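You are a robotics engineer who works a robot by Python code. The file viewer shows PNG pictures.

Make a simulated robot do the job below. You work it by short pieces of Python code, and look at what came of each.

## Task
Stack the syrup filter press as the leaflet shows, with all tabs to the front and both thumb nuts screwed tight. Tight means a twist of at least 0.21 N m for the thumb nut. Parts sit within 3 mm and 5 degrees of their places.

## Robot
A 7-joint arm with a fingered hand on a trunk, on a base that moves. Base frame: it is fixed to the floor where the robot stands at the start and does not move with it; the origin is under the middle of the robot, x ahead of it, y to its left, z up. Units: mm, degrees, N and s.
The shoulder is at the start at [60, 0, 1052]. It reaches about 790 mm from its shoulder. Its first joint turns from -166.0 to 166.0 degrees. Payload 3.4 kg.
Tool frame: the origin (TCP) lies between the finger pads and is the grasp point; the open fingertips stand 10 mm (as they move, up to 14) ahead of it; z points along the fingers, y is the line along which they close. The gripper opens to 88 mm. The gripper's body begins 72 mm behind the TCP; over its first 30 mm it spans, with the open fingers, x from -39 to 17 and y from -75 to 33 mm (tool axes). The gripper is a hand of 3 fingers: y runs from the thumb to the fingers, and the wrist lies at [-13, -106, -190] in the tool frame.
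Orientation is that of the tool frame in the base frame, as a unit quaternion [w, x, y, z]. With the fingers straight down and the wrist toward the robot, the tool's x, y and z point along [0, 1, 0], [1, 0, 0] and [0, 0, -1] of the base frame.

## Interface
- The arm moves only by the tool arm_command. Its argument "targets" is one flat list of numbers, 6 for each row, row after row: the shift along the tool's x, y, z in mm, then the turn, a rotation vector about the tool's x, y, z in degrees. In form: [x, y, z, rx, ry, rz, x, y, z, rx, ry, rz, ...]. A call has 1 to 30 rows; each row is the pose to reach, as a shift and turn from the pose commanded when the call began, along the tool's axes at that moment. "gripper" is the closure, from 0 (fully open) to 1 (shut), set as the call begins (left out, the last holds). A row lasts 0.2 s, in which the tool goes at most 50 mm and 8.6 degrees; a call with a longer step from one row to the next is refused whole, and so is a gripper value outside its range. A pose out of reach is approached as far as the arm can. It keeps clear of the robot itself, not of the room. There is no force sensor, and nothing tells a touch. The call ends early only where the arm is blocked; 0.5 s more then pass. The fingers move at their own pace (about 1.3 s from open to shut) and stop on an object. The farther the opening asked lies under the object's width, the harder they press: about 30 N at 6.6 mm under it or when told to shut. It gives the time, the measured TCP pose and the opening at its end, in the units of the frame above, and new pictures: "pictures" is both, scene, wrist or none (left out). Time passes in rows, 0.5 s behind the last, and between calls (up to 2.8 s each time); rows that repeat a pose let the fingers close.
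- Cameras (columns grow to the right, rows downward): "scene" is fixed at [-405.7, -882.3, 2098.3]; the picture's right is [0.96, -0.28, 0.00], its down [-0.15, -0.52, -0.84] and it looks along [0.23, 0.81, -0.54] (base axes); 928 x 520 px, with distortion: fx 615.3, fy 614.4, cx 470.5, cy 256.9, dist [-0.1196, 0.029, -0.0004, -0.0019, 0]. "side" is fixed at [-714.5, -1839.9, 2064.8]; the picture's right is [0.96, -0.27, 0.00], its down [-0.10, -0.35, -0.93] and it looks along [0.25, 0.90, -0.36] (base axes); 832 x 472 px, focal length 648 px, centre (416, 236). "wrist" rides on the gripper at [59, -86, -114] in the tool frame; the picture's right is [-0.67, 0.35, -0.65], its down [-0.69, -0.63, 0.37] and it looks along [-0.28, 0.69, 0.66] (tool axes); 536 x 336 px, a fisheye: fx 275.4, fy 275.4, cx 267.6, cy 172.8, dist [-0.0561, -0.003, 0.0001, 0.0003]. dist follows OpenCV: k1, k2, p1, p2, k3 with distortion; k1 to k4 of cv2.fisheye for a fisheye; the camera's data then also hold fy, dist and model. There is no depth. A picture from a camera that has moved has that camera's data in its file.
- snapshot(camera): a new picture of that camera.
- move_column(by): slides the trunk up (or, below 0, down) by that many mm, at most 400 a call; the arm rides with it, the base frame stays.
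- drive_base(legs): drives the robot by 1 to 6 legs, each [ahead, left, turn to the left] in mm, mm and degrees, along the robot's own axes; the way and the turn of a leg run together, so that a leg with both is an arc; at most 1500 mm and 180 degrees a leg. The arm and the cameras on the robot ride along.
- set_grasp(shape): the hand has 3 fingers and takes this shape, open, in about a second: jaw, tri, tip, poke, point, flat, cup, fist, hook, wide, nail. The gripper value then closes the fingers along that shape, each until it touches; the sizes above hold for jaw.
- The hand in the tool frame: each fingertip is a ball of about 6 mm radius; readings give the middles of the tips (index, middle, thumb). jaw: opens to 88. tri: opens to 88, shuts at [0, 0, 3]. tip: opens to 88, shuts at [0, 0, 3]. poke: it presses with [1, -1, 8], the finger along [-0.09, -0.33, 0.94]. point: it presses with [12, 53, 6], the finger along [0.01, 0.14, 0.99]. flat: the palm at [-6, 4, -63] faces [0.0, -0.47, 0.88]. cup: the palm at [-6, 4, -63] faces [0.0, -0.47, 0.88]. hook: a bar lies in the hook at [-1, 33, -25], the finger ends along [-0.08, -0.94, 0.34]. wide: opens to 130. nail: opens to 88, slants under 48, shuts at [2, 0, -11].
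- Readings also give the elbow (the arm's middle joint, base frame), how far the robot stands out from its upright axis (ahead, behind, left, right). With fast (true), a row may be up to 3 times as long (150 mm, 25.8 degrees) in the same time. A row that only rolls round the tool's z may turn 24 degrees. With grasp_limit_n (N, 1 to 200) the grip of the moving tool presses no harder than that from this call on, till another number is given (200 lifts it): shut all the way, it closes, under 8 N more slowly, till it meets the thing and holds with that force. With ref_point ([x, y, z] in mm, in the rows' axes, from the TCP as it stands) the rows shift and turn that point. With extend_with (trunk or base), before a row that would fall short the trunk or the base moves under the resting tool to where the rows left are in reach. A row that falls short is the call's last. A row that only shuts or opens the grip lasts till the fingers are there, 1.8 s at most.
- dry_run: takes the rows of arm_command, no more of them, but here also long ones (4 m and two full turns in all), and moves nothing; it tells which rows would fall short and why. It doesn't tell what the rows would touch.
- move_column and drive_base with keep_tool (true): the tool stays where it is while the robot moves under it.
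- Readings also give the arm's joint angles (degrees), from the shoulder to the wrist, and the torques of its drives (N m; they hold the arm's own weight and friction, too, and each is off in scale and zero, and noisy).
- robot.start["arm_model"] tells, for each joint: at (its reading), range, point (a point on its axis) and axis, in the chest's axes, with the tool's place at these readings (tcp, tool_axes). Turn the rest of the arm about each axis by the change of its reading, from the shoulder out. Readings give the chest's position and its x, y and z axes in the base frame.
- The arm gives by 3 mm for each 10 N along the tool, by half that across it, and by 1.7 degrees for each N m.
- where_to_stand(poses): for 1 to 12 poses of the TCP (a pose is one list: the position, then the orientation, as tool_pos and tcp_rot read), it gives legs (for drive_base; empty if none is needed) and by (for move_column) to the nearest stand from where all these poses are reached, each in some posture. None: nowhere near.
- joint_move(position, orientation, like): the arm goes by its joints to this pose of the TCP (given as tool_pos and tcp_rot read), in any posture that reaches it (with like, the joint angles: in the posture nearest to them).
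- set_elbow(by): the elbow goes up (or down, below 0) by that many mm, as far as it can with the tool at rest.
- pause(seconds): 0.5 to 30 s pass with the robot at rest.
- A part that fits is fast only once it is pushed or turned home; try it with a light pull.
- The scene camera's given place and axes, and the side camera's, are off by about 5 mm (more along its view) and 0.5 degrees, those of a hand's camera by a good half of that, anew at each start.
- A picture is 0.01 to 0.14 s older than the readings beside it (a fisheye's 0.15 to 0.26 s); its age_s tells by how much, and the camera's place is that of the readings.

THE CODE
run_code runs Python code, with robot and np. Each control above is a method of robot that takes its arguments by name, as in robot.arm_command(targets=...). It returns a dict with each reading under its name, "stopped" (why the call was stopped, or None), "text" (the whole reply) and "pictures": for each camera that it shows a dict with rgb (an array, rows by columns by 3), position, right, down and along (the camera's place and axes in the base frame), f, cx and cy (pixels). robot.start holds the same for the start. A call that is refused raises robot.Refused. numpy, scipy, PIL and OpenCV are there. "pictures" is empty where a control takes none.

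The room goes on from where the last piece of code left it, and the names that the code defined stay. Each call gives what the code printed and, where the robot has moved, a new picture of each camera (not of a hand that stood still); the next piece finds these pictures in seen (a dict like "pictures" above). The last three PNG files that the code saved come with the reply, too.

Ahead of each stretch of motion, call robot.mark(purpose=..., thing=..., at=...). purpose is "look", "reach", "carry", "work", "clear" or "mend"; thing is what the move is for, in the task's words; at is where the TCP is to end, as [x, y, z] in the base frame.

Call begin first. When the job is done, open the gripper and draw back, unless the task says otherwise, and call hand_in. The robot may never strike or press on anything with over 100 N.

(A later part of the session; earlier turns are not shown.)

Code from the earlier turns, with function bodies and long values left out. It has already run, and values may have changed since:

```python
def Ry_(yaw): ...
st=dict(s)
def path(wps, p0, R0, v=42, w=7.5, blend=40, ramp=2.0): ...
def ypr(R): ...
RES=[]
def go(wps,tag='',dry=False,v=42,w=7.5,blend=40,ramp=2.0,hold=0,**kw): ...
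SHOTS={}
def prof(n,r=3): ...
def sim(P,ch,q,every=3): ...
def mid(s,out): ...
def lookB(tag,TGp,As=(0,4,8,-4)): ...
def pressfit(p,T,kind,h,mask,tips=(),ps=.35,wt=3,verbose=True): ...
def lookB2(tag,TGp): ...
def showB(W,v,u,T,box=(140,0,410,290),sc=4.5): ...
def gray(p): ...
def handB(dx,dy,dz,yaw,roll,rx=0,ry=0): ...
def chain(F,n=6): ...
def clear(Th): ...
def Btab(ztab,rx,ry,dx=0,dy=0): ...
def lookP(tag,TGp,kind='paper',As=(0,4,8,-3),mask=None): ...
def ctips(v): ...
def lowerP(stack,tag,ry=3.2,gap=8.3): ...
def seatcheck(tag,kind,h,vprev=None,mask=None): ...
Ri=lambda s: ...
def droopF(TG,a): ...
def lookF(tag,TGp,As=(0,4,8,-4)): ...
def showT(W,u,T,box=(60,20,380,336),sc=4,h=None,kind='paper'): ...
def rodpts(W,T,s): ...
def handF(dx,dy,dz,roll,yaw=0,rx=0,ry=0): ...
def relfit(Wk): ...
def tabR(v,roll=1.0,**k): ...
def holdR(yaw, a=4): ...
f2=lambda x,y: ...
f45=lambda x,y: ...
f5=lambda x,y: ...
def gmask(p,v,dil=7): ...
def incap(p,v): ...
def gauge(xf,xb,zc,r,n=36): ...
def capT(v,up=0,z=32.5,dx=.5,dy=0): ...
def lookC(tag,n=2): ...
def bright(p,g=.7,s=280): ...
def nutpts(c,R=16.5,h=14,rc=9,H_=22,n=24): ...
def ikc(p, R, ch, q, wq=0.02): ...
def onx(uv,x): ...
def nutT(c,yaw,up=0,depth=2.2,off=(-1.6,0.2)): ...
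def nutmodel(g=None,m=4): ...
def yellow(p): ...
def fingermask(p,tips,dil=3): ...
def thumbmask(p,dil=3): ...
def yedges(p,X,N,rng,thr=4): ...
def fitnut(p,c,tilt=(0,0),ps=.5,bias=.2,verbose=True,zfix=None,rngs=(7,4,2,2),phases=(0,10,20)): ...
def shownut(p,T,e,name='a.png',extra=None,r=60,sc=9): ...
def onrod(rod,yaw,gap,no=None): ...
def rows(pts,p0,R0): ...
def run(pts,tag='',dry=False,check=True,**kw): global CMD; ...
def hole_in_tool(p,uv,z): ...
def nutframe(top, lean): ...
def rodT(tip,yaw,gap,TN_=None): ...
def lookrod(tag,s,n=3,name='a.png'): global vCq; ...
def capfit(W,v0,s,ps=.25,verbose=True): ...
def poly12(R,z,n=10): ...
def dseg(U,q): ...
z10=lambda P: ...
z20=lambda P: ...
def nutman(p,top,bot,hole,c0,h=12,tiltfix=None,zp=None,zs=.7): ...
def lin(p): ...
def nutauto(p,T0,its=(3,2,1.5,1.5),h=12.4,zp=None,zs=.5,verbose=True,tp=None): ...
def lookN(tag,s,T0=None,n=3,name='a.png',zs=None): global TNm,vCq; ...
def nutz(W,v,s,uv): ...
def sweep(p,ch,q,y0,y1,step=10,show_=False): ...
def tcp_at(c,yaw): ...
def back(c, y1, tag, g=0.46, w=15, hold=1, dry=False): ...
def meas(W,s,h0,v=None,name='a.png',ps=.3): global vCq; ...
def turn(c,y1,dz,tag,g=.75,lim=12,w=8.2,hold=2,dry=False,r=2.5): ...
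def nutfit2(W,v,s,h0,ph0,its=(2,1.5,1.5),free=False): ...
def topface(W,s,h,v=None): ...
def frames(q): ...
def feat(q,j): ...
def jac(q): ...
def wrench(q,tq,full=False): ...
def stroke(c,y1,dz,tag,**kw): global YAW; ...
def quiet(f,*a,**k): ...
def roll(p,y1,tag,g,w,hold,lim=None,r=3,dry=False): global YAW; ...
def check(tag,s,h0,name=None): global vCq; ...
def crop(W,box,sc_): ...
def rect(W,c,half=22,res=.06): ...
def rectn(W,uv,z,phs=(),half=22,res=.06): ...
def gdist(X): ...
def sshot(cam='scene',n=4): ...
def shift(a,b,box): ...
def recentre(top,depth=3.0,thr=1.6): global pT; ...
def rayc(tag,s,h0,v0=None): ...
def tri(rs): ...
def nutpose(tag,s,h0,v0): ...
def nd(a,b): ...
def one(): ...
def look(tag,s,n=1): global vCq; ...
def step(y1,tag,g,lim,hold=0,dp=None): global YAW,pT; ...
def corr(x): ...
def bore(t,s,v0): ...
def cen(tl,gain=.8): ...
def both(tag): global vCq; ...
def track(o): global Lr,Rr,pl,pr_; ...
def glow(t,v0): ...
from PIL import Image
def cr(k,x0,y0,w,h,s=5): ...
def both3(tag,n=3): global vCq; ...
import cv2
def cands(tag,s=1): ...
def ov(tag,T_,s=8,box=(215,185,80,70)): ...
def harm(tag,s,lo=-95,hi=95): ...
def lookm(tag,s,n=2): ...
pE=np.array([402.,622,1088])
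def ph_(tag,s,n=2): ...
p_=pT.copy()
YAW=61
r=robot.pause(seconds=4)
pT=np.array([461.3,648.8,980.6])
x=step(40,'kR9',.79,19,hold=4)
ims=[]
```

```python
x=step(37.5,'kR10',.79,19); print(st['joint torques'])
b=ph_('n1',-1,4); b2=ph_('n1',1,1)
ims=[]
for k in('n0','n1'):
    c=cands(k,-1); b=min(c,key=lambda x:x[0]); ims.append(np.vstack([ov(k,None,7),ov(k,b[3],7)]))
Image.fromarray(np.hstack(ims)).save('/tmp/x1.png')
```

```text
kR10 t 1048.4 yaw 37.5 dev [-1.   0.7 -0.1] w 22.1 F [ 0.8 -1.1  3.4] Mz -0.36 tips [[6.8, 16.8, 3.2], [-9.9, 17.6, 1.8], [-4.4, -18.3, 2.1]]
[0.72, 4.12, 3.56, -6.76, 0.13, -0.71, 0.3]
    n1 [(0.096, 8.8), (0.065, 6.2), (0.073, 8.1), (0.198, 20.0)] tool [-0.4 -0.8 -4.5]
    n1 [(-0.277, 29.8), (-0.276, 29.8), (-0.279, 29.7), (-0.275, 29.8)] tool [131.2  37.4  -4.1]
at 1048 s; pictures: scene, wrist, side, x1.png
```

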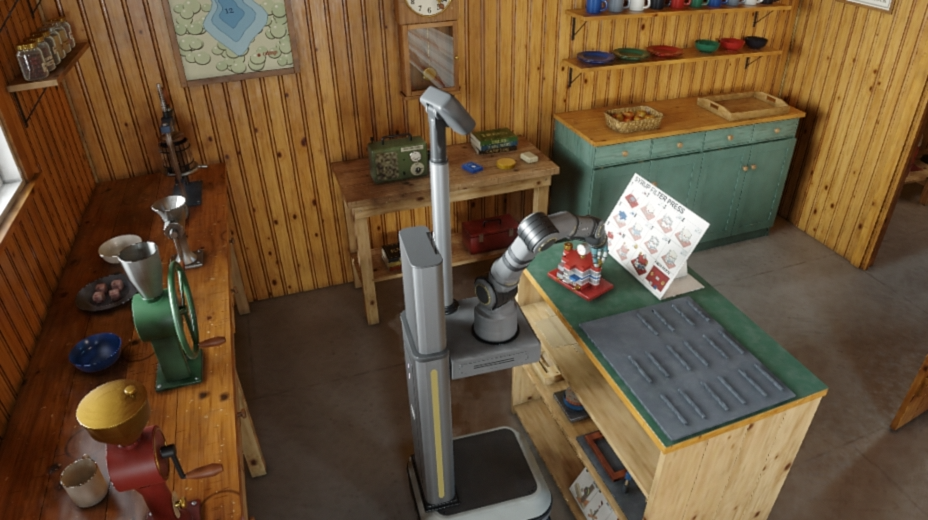

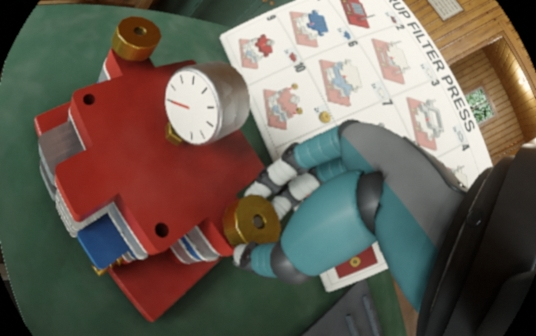

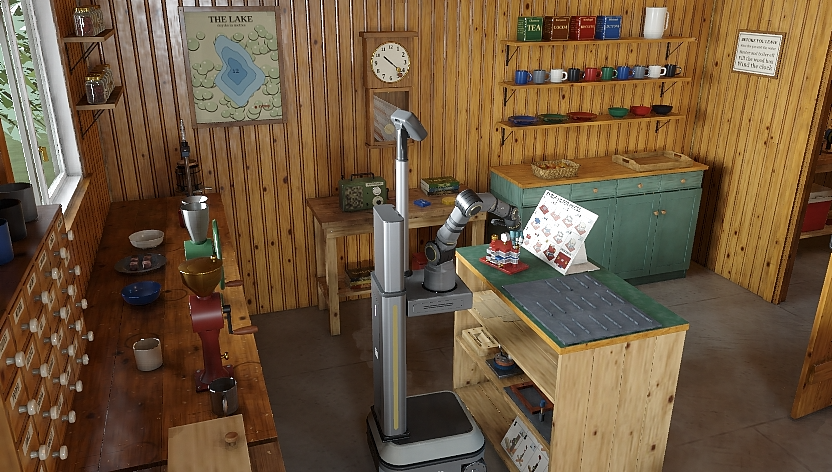

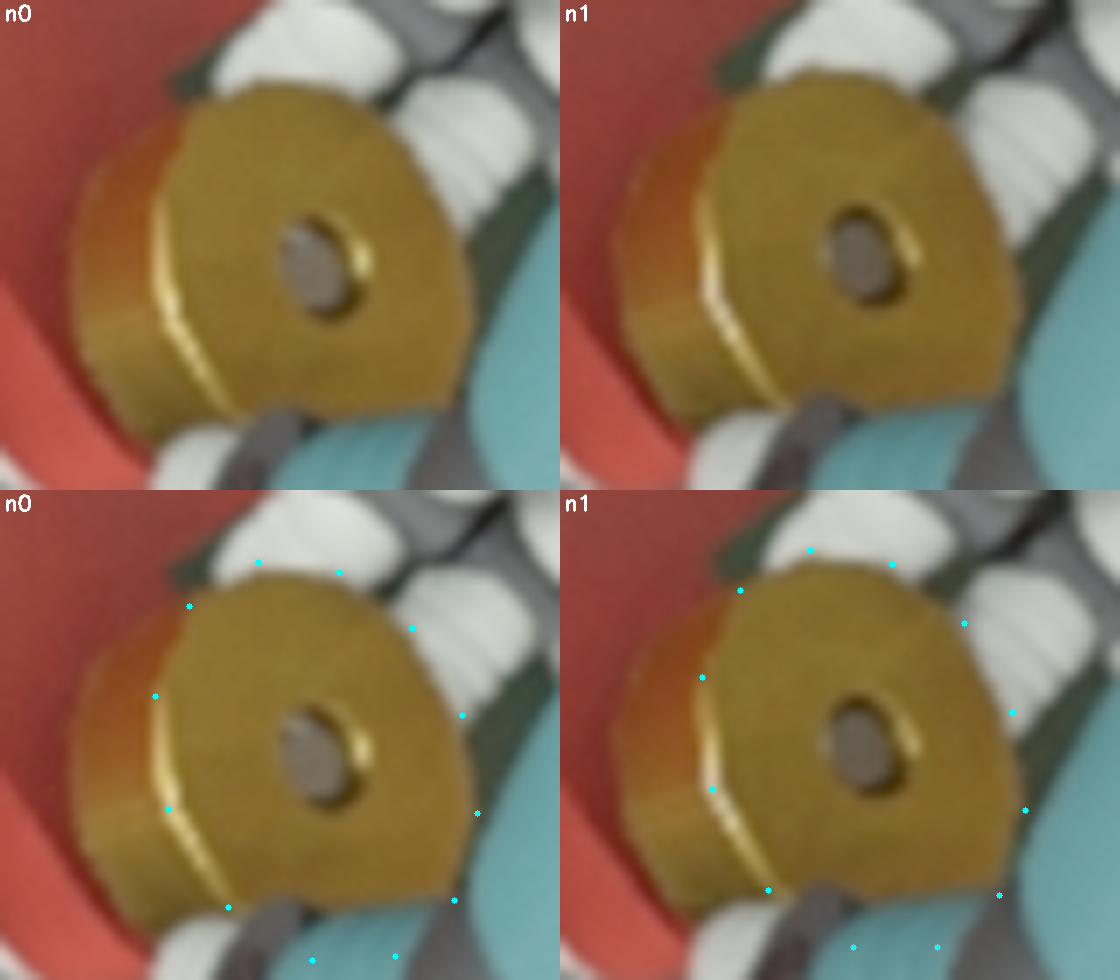

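```python
robot.mark(purpose="clear", thing="thumb nut", at=[float(x) for x in pE])
pT=np.array([461.2,649.1,980.6])
quiet(run,[(pT,Ry_(41.5)),(pT,Ry_(44.5))],'easeR5'); YAW=44.5
x,sd,_=wrench(np.array(st['joint angles']),st['joint torques']); print(st['clock'],RES[-1][1].round(1),x.round(2),st['fingertips'])
quiet(run,[(pT,Ry_(YAW))]*3,'relR9',gripper=.5); print(st['clock'])
b=ph_('n2',-1,2); b2=ph_('n2',1,1)
r=robot.pause(seconds=4); print(r['clock'])
b=ph_('n3',-1,2); b2=ph_('n3',1,1)
Image.fromarray(np.hstack([SHOTS['n3']['rgb'],nd(SHOTS['n2'],SHOTS['n3'])])).resize((1608,504)).save('/tmp/z.png')
c=cands('n3',-1); b=min(c,key=lambda x:x[0]); Image.fromarray(np.hstack([ov('n3',None,7),ov('n3',b[3],7)])).save('/tmp/x1.png')
```

```text
1049.3 [ 2.2 -0.5 -1.6 -0.  -0.1  0.5] [-1.56  0.98  3.75 -0.01  0.03 -0.26] [[4.6, 17.5, 2.5], [-9.5, 15.7, 1.1], [0.1, -17.1, 1.7]]
1051.1
    n2 [(0.09, 2.1), (0.09, 1.6), (0.07, 2.9), (0.085, 2.7)] tool [ 0.4 -0.3 -3.9]
    n2 [(-0.258, 0.1), (-0.258, 29.7), (-0.255, 30.0), (-0.26, 29.7)] tool [126.8  51.9  -3.5]
1055.1
    n3 [(0.062, 1.3), (0.078, 1.7), (0.07, 2.9), (0.093, 3.3)] tool [ 0.3 -0.3 -3.8]
    n3 [(-0.273, 29.5), (-0.28, 29.6), (-0.265, 29.9), (-0.276, 29.6)] tool [126.8  51.7  -3.6]
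at 1055 s; pictures: scene, wrist, side, z.png, x1.png
```

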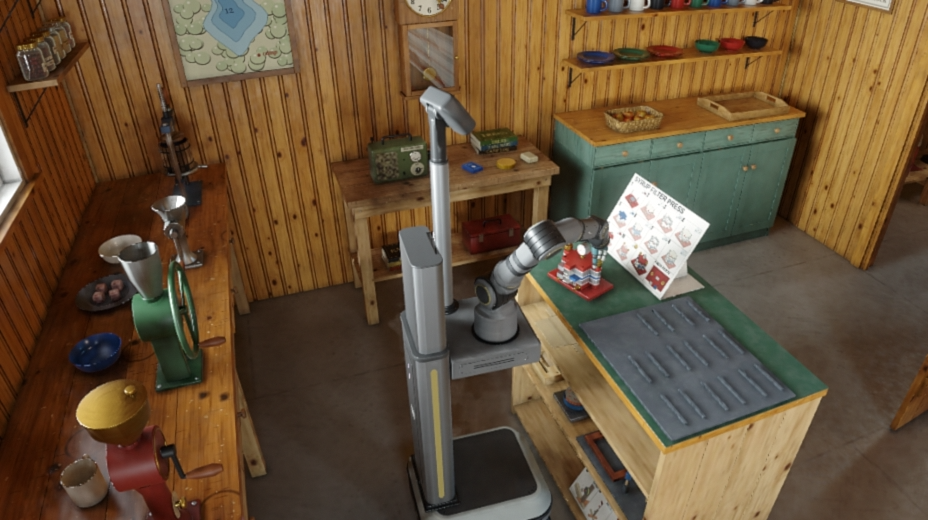

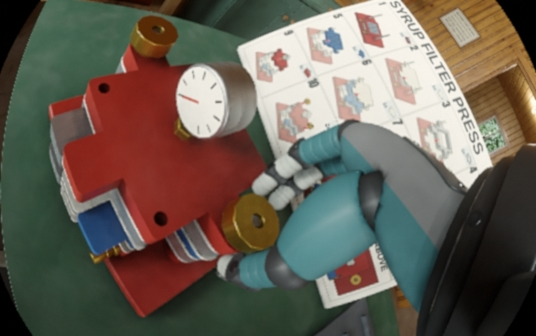

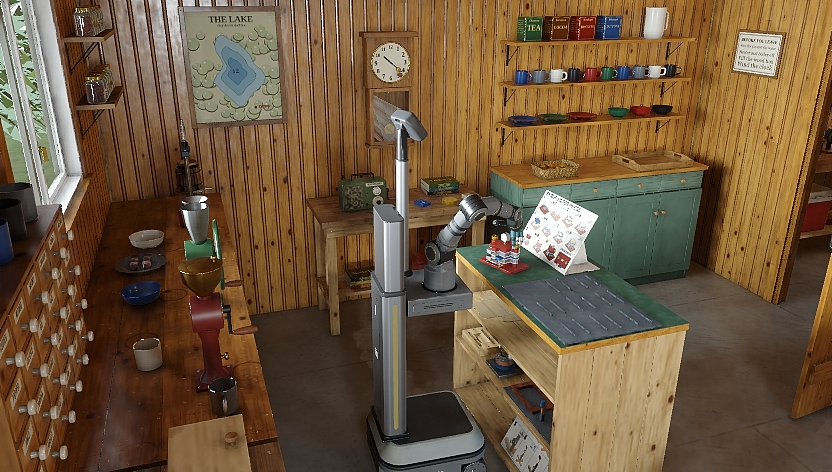

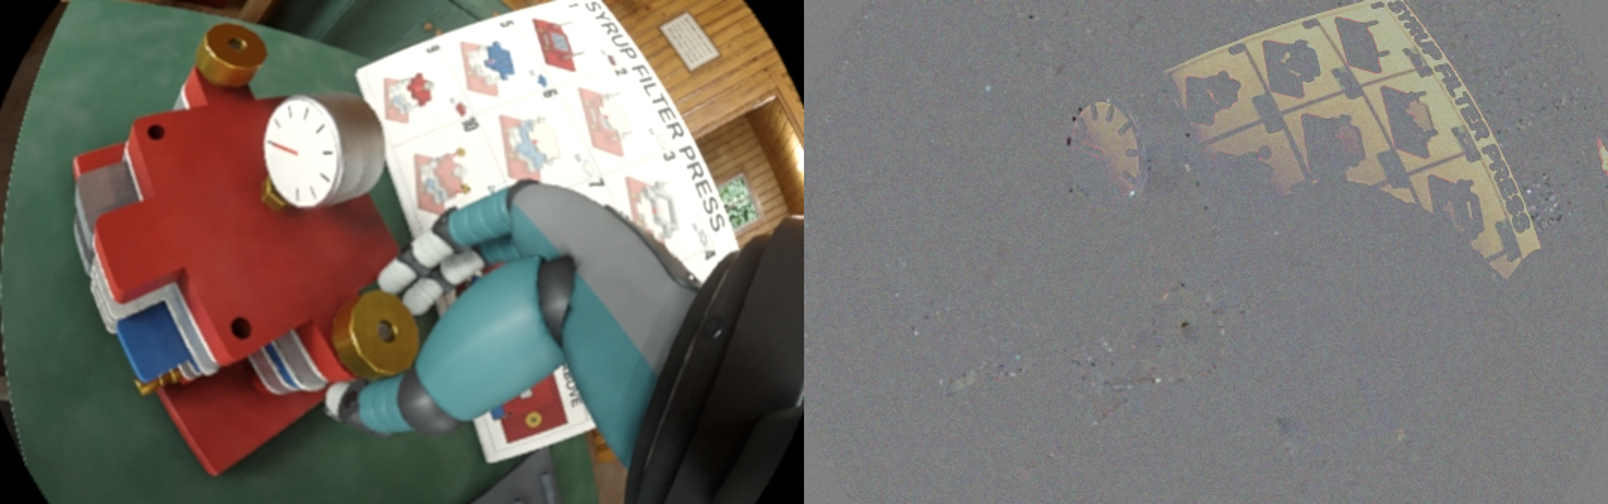

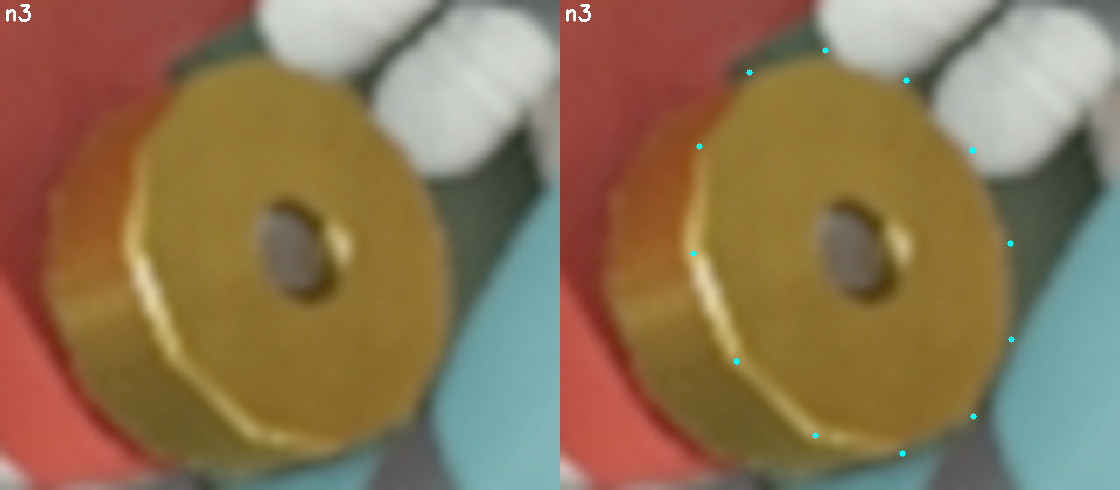

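```python
Rq=Ry_(YAW); up=path([(pT+[0,0,60],Rq)],pT,Rq,v=30,ramp=1.5)
quiet(run,up,'upR9',gripper=.5); print(st['clock'],RES[-1][1].round(1))
pE=np.array([395.,620,1095]); robot.mark(purpose="clear", thing="thumb nut", at=[float(x) for x in pE])
go([(pE,Ry_(32))],'away4',gripper=0,v=25,hold=1); YAW=32
vCq=np.array([435.,711,965.3,22.3,0,0])
o=both3('p10',6); print(*[f'| {"L" if s>0 else "R"} '+' '.join(f'{q:6.2f}' for q in harm('p10',s)) for s in(1,-1)])
r=robot.pause(seconds=10); print(r['clock'],r['grip_width'])
o=both3('p11',6); print(*[f'| {"L" if s>0 else "R"} '+' '.join(f'{q:6.2f}' for q in harm('p11',s)) for s in(1,-1)])
Image.fromarray(np.hstack([cv2.resize(SHOTS['p11']['rgb'][70:280,55:265],None,fx=4,fy=4,interpolation=cv2.INTER_CUBIC),cv2.resize(nd(SHOTS['p10'],SHOTS['p11'])[70:280,55:265],None,fx=4,fy=4)])).save('/tmp/y2.png')
```

```text
1056.4 [-1.4 -0.4 -1.5  0.  -0.3 -0.1]
away4 | t 1058.2 cmd [ 395.  620. 1095.] [32.  0.  0.] dev [-0.2 -2.7 -0.7  0.   0.  -0.3] w 81.5 q [-77.1, -36.1, -48.1, 120.8, -30.4, 48.9, 7.0] tq [0.2, 1.06, 3.86, -5.15, -0.03, -0.44, -0.03] 
p10 L 29.0 R 15.1 cap [435.1 714.2 965.6  22.7   0.3  -0.2] top [408.5 777.4 985.5] [460.3 651.8 984.8]
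| L  29.34   0.12   0.04  29.04  95.00 | R   1.73   0.10   0.07  15.10  55.00
1070.5 81.5
p11 L 28.7 R 0.8 cap [435.  714.1 965.6  22.7   0.4  -0.1] top [408.6 777.4 985.7] [460.3 651.7 984.8]
| L  29.02   0.12   0.05  28.68  95.00 | R   0.38   0.10   0.08   0.81  65.00
at 1071 s; pictures: scene, wrist, side, y2.png
```

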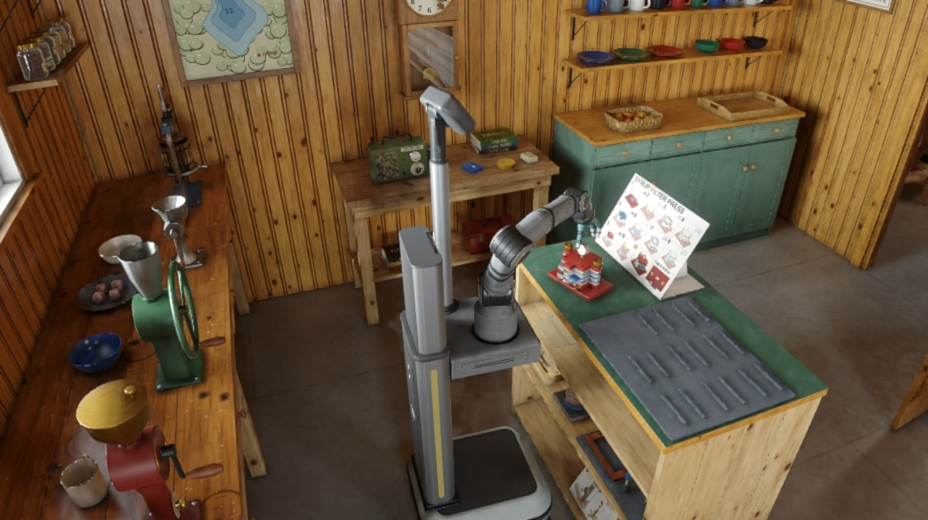

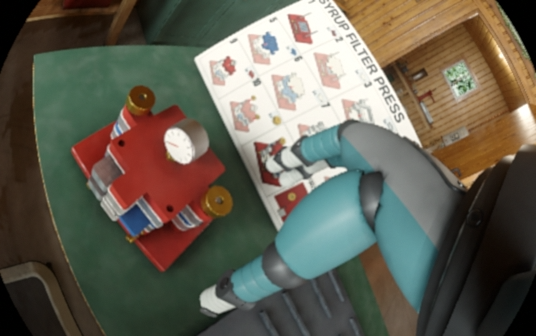

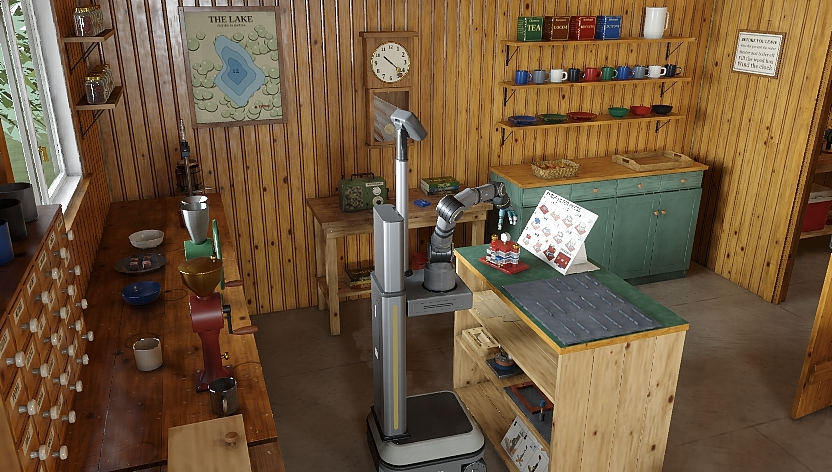

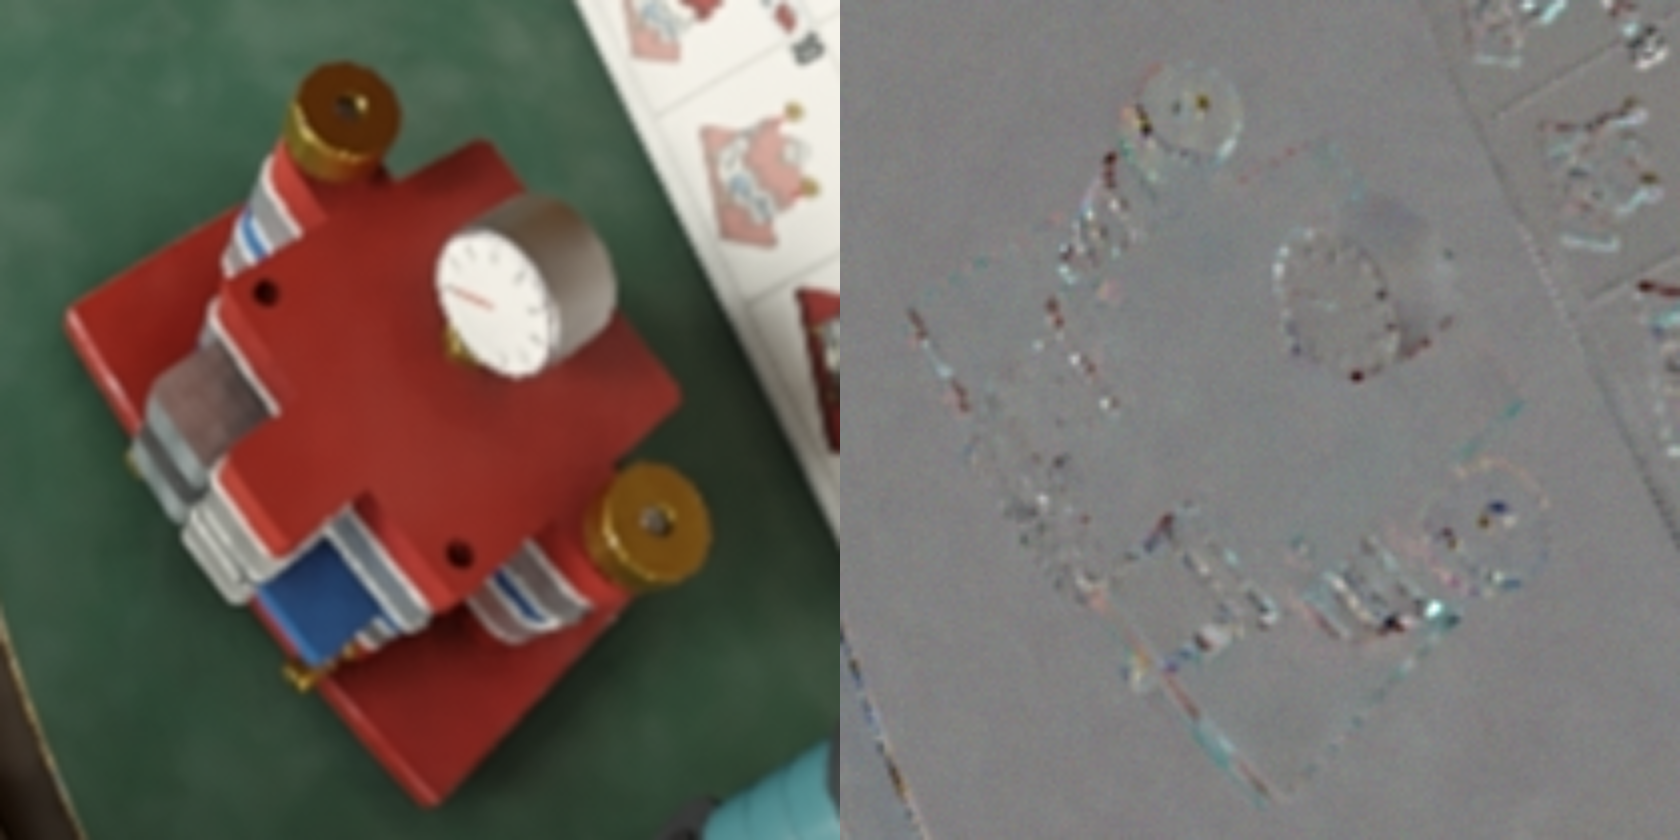

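```python
o=both3('p12',6); print(*[f'| {"L" if s>0 else "R"} '+' '.join(f'{q:6.2f}' for q in harm('p12',s)) for s in(1,-1)])
r=robot.pause(seconds=5); print(r['clock'])
o=both3('p13',6); print(*[f'| {"L" if s>0 else "R"} '+' '.join(f'{q:6.2f}' for q in harm('p13',s)) for s in(1,-1)])
Image.fromarray(np.hstack([cv2.resize(SHOTS['p13']['rgb'][70:280,55:265],None,fx=4,fy=4,interpolation=cv2.INTER_CUBIC),cv2.resize(nd(SHOTS['p12'],SHOTS['p13'])[70:280,55:265],None,fx=4,fy=4)])).save('/tmp/y2.png')
```

```text
p12 L 29.7 R 0.4 cap [435.  714.1 965.7  22.6   0.3  -0.2] top [408.6 777.3 985.7] [460.2 651.8 984.8]
| L  29.46   0.12   0.05  29.70  95.00 | R   1.31   0.10   0.08   0.37  60.00
1080.2
p13 L 28.7 R 0.6 cap [434.9 714.  965.8  22.7   0.5  -0.1] top [408.4 777.2 985.9] [460.3 651.8 984.8]
| L  29.21   0.11   0.05  28.67  95.00 | R   0.29   0.11   0.09   0.61  63.00
at 1081 s; pictures: scene, wrist, side, y2.png
```

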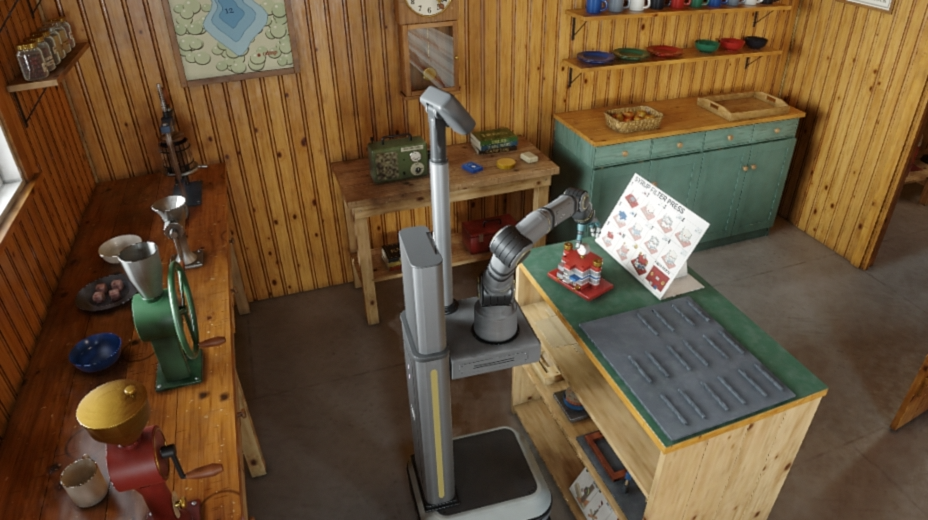

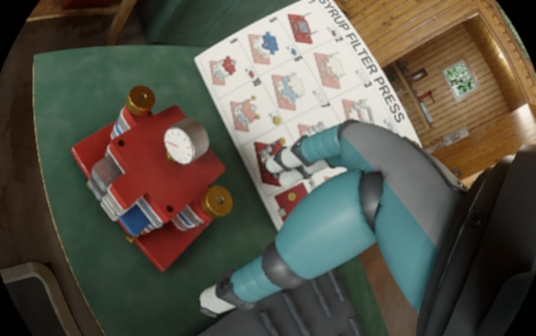

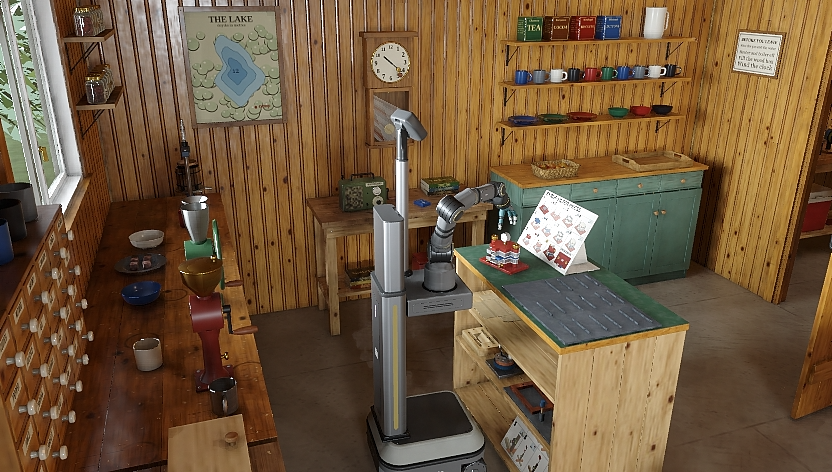

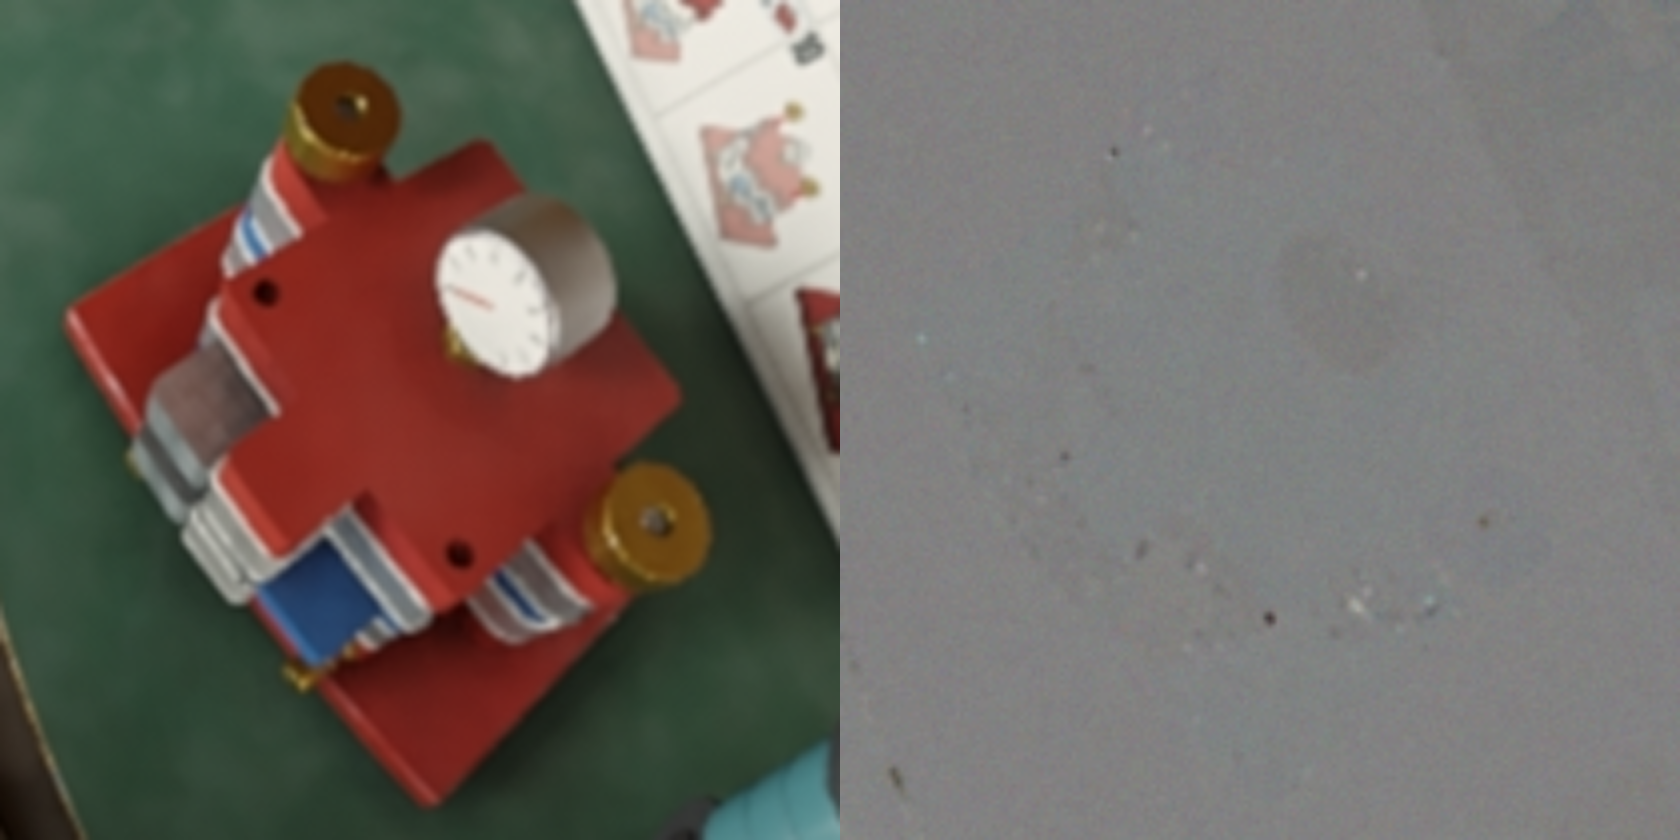

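Request:
hand_in()

```text
Handed in.
```

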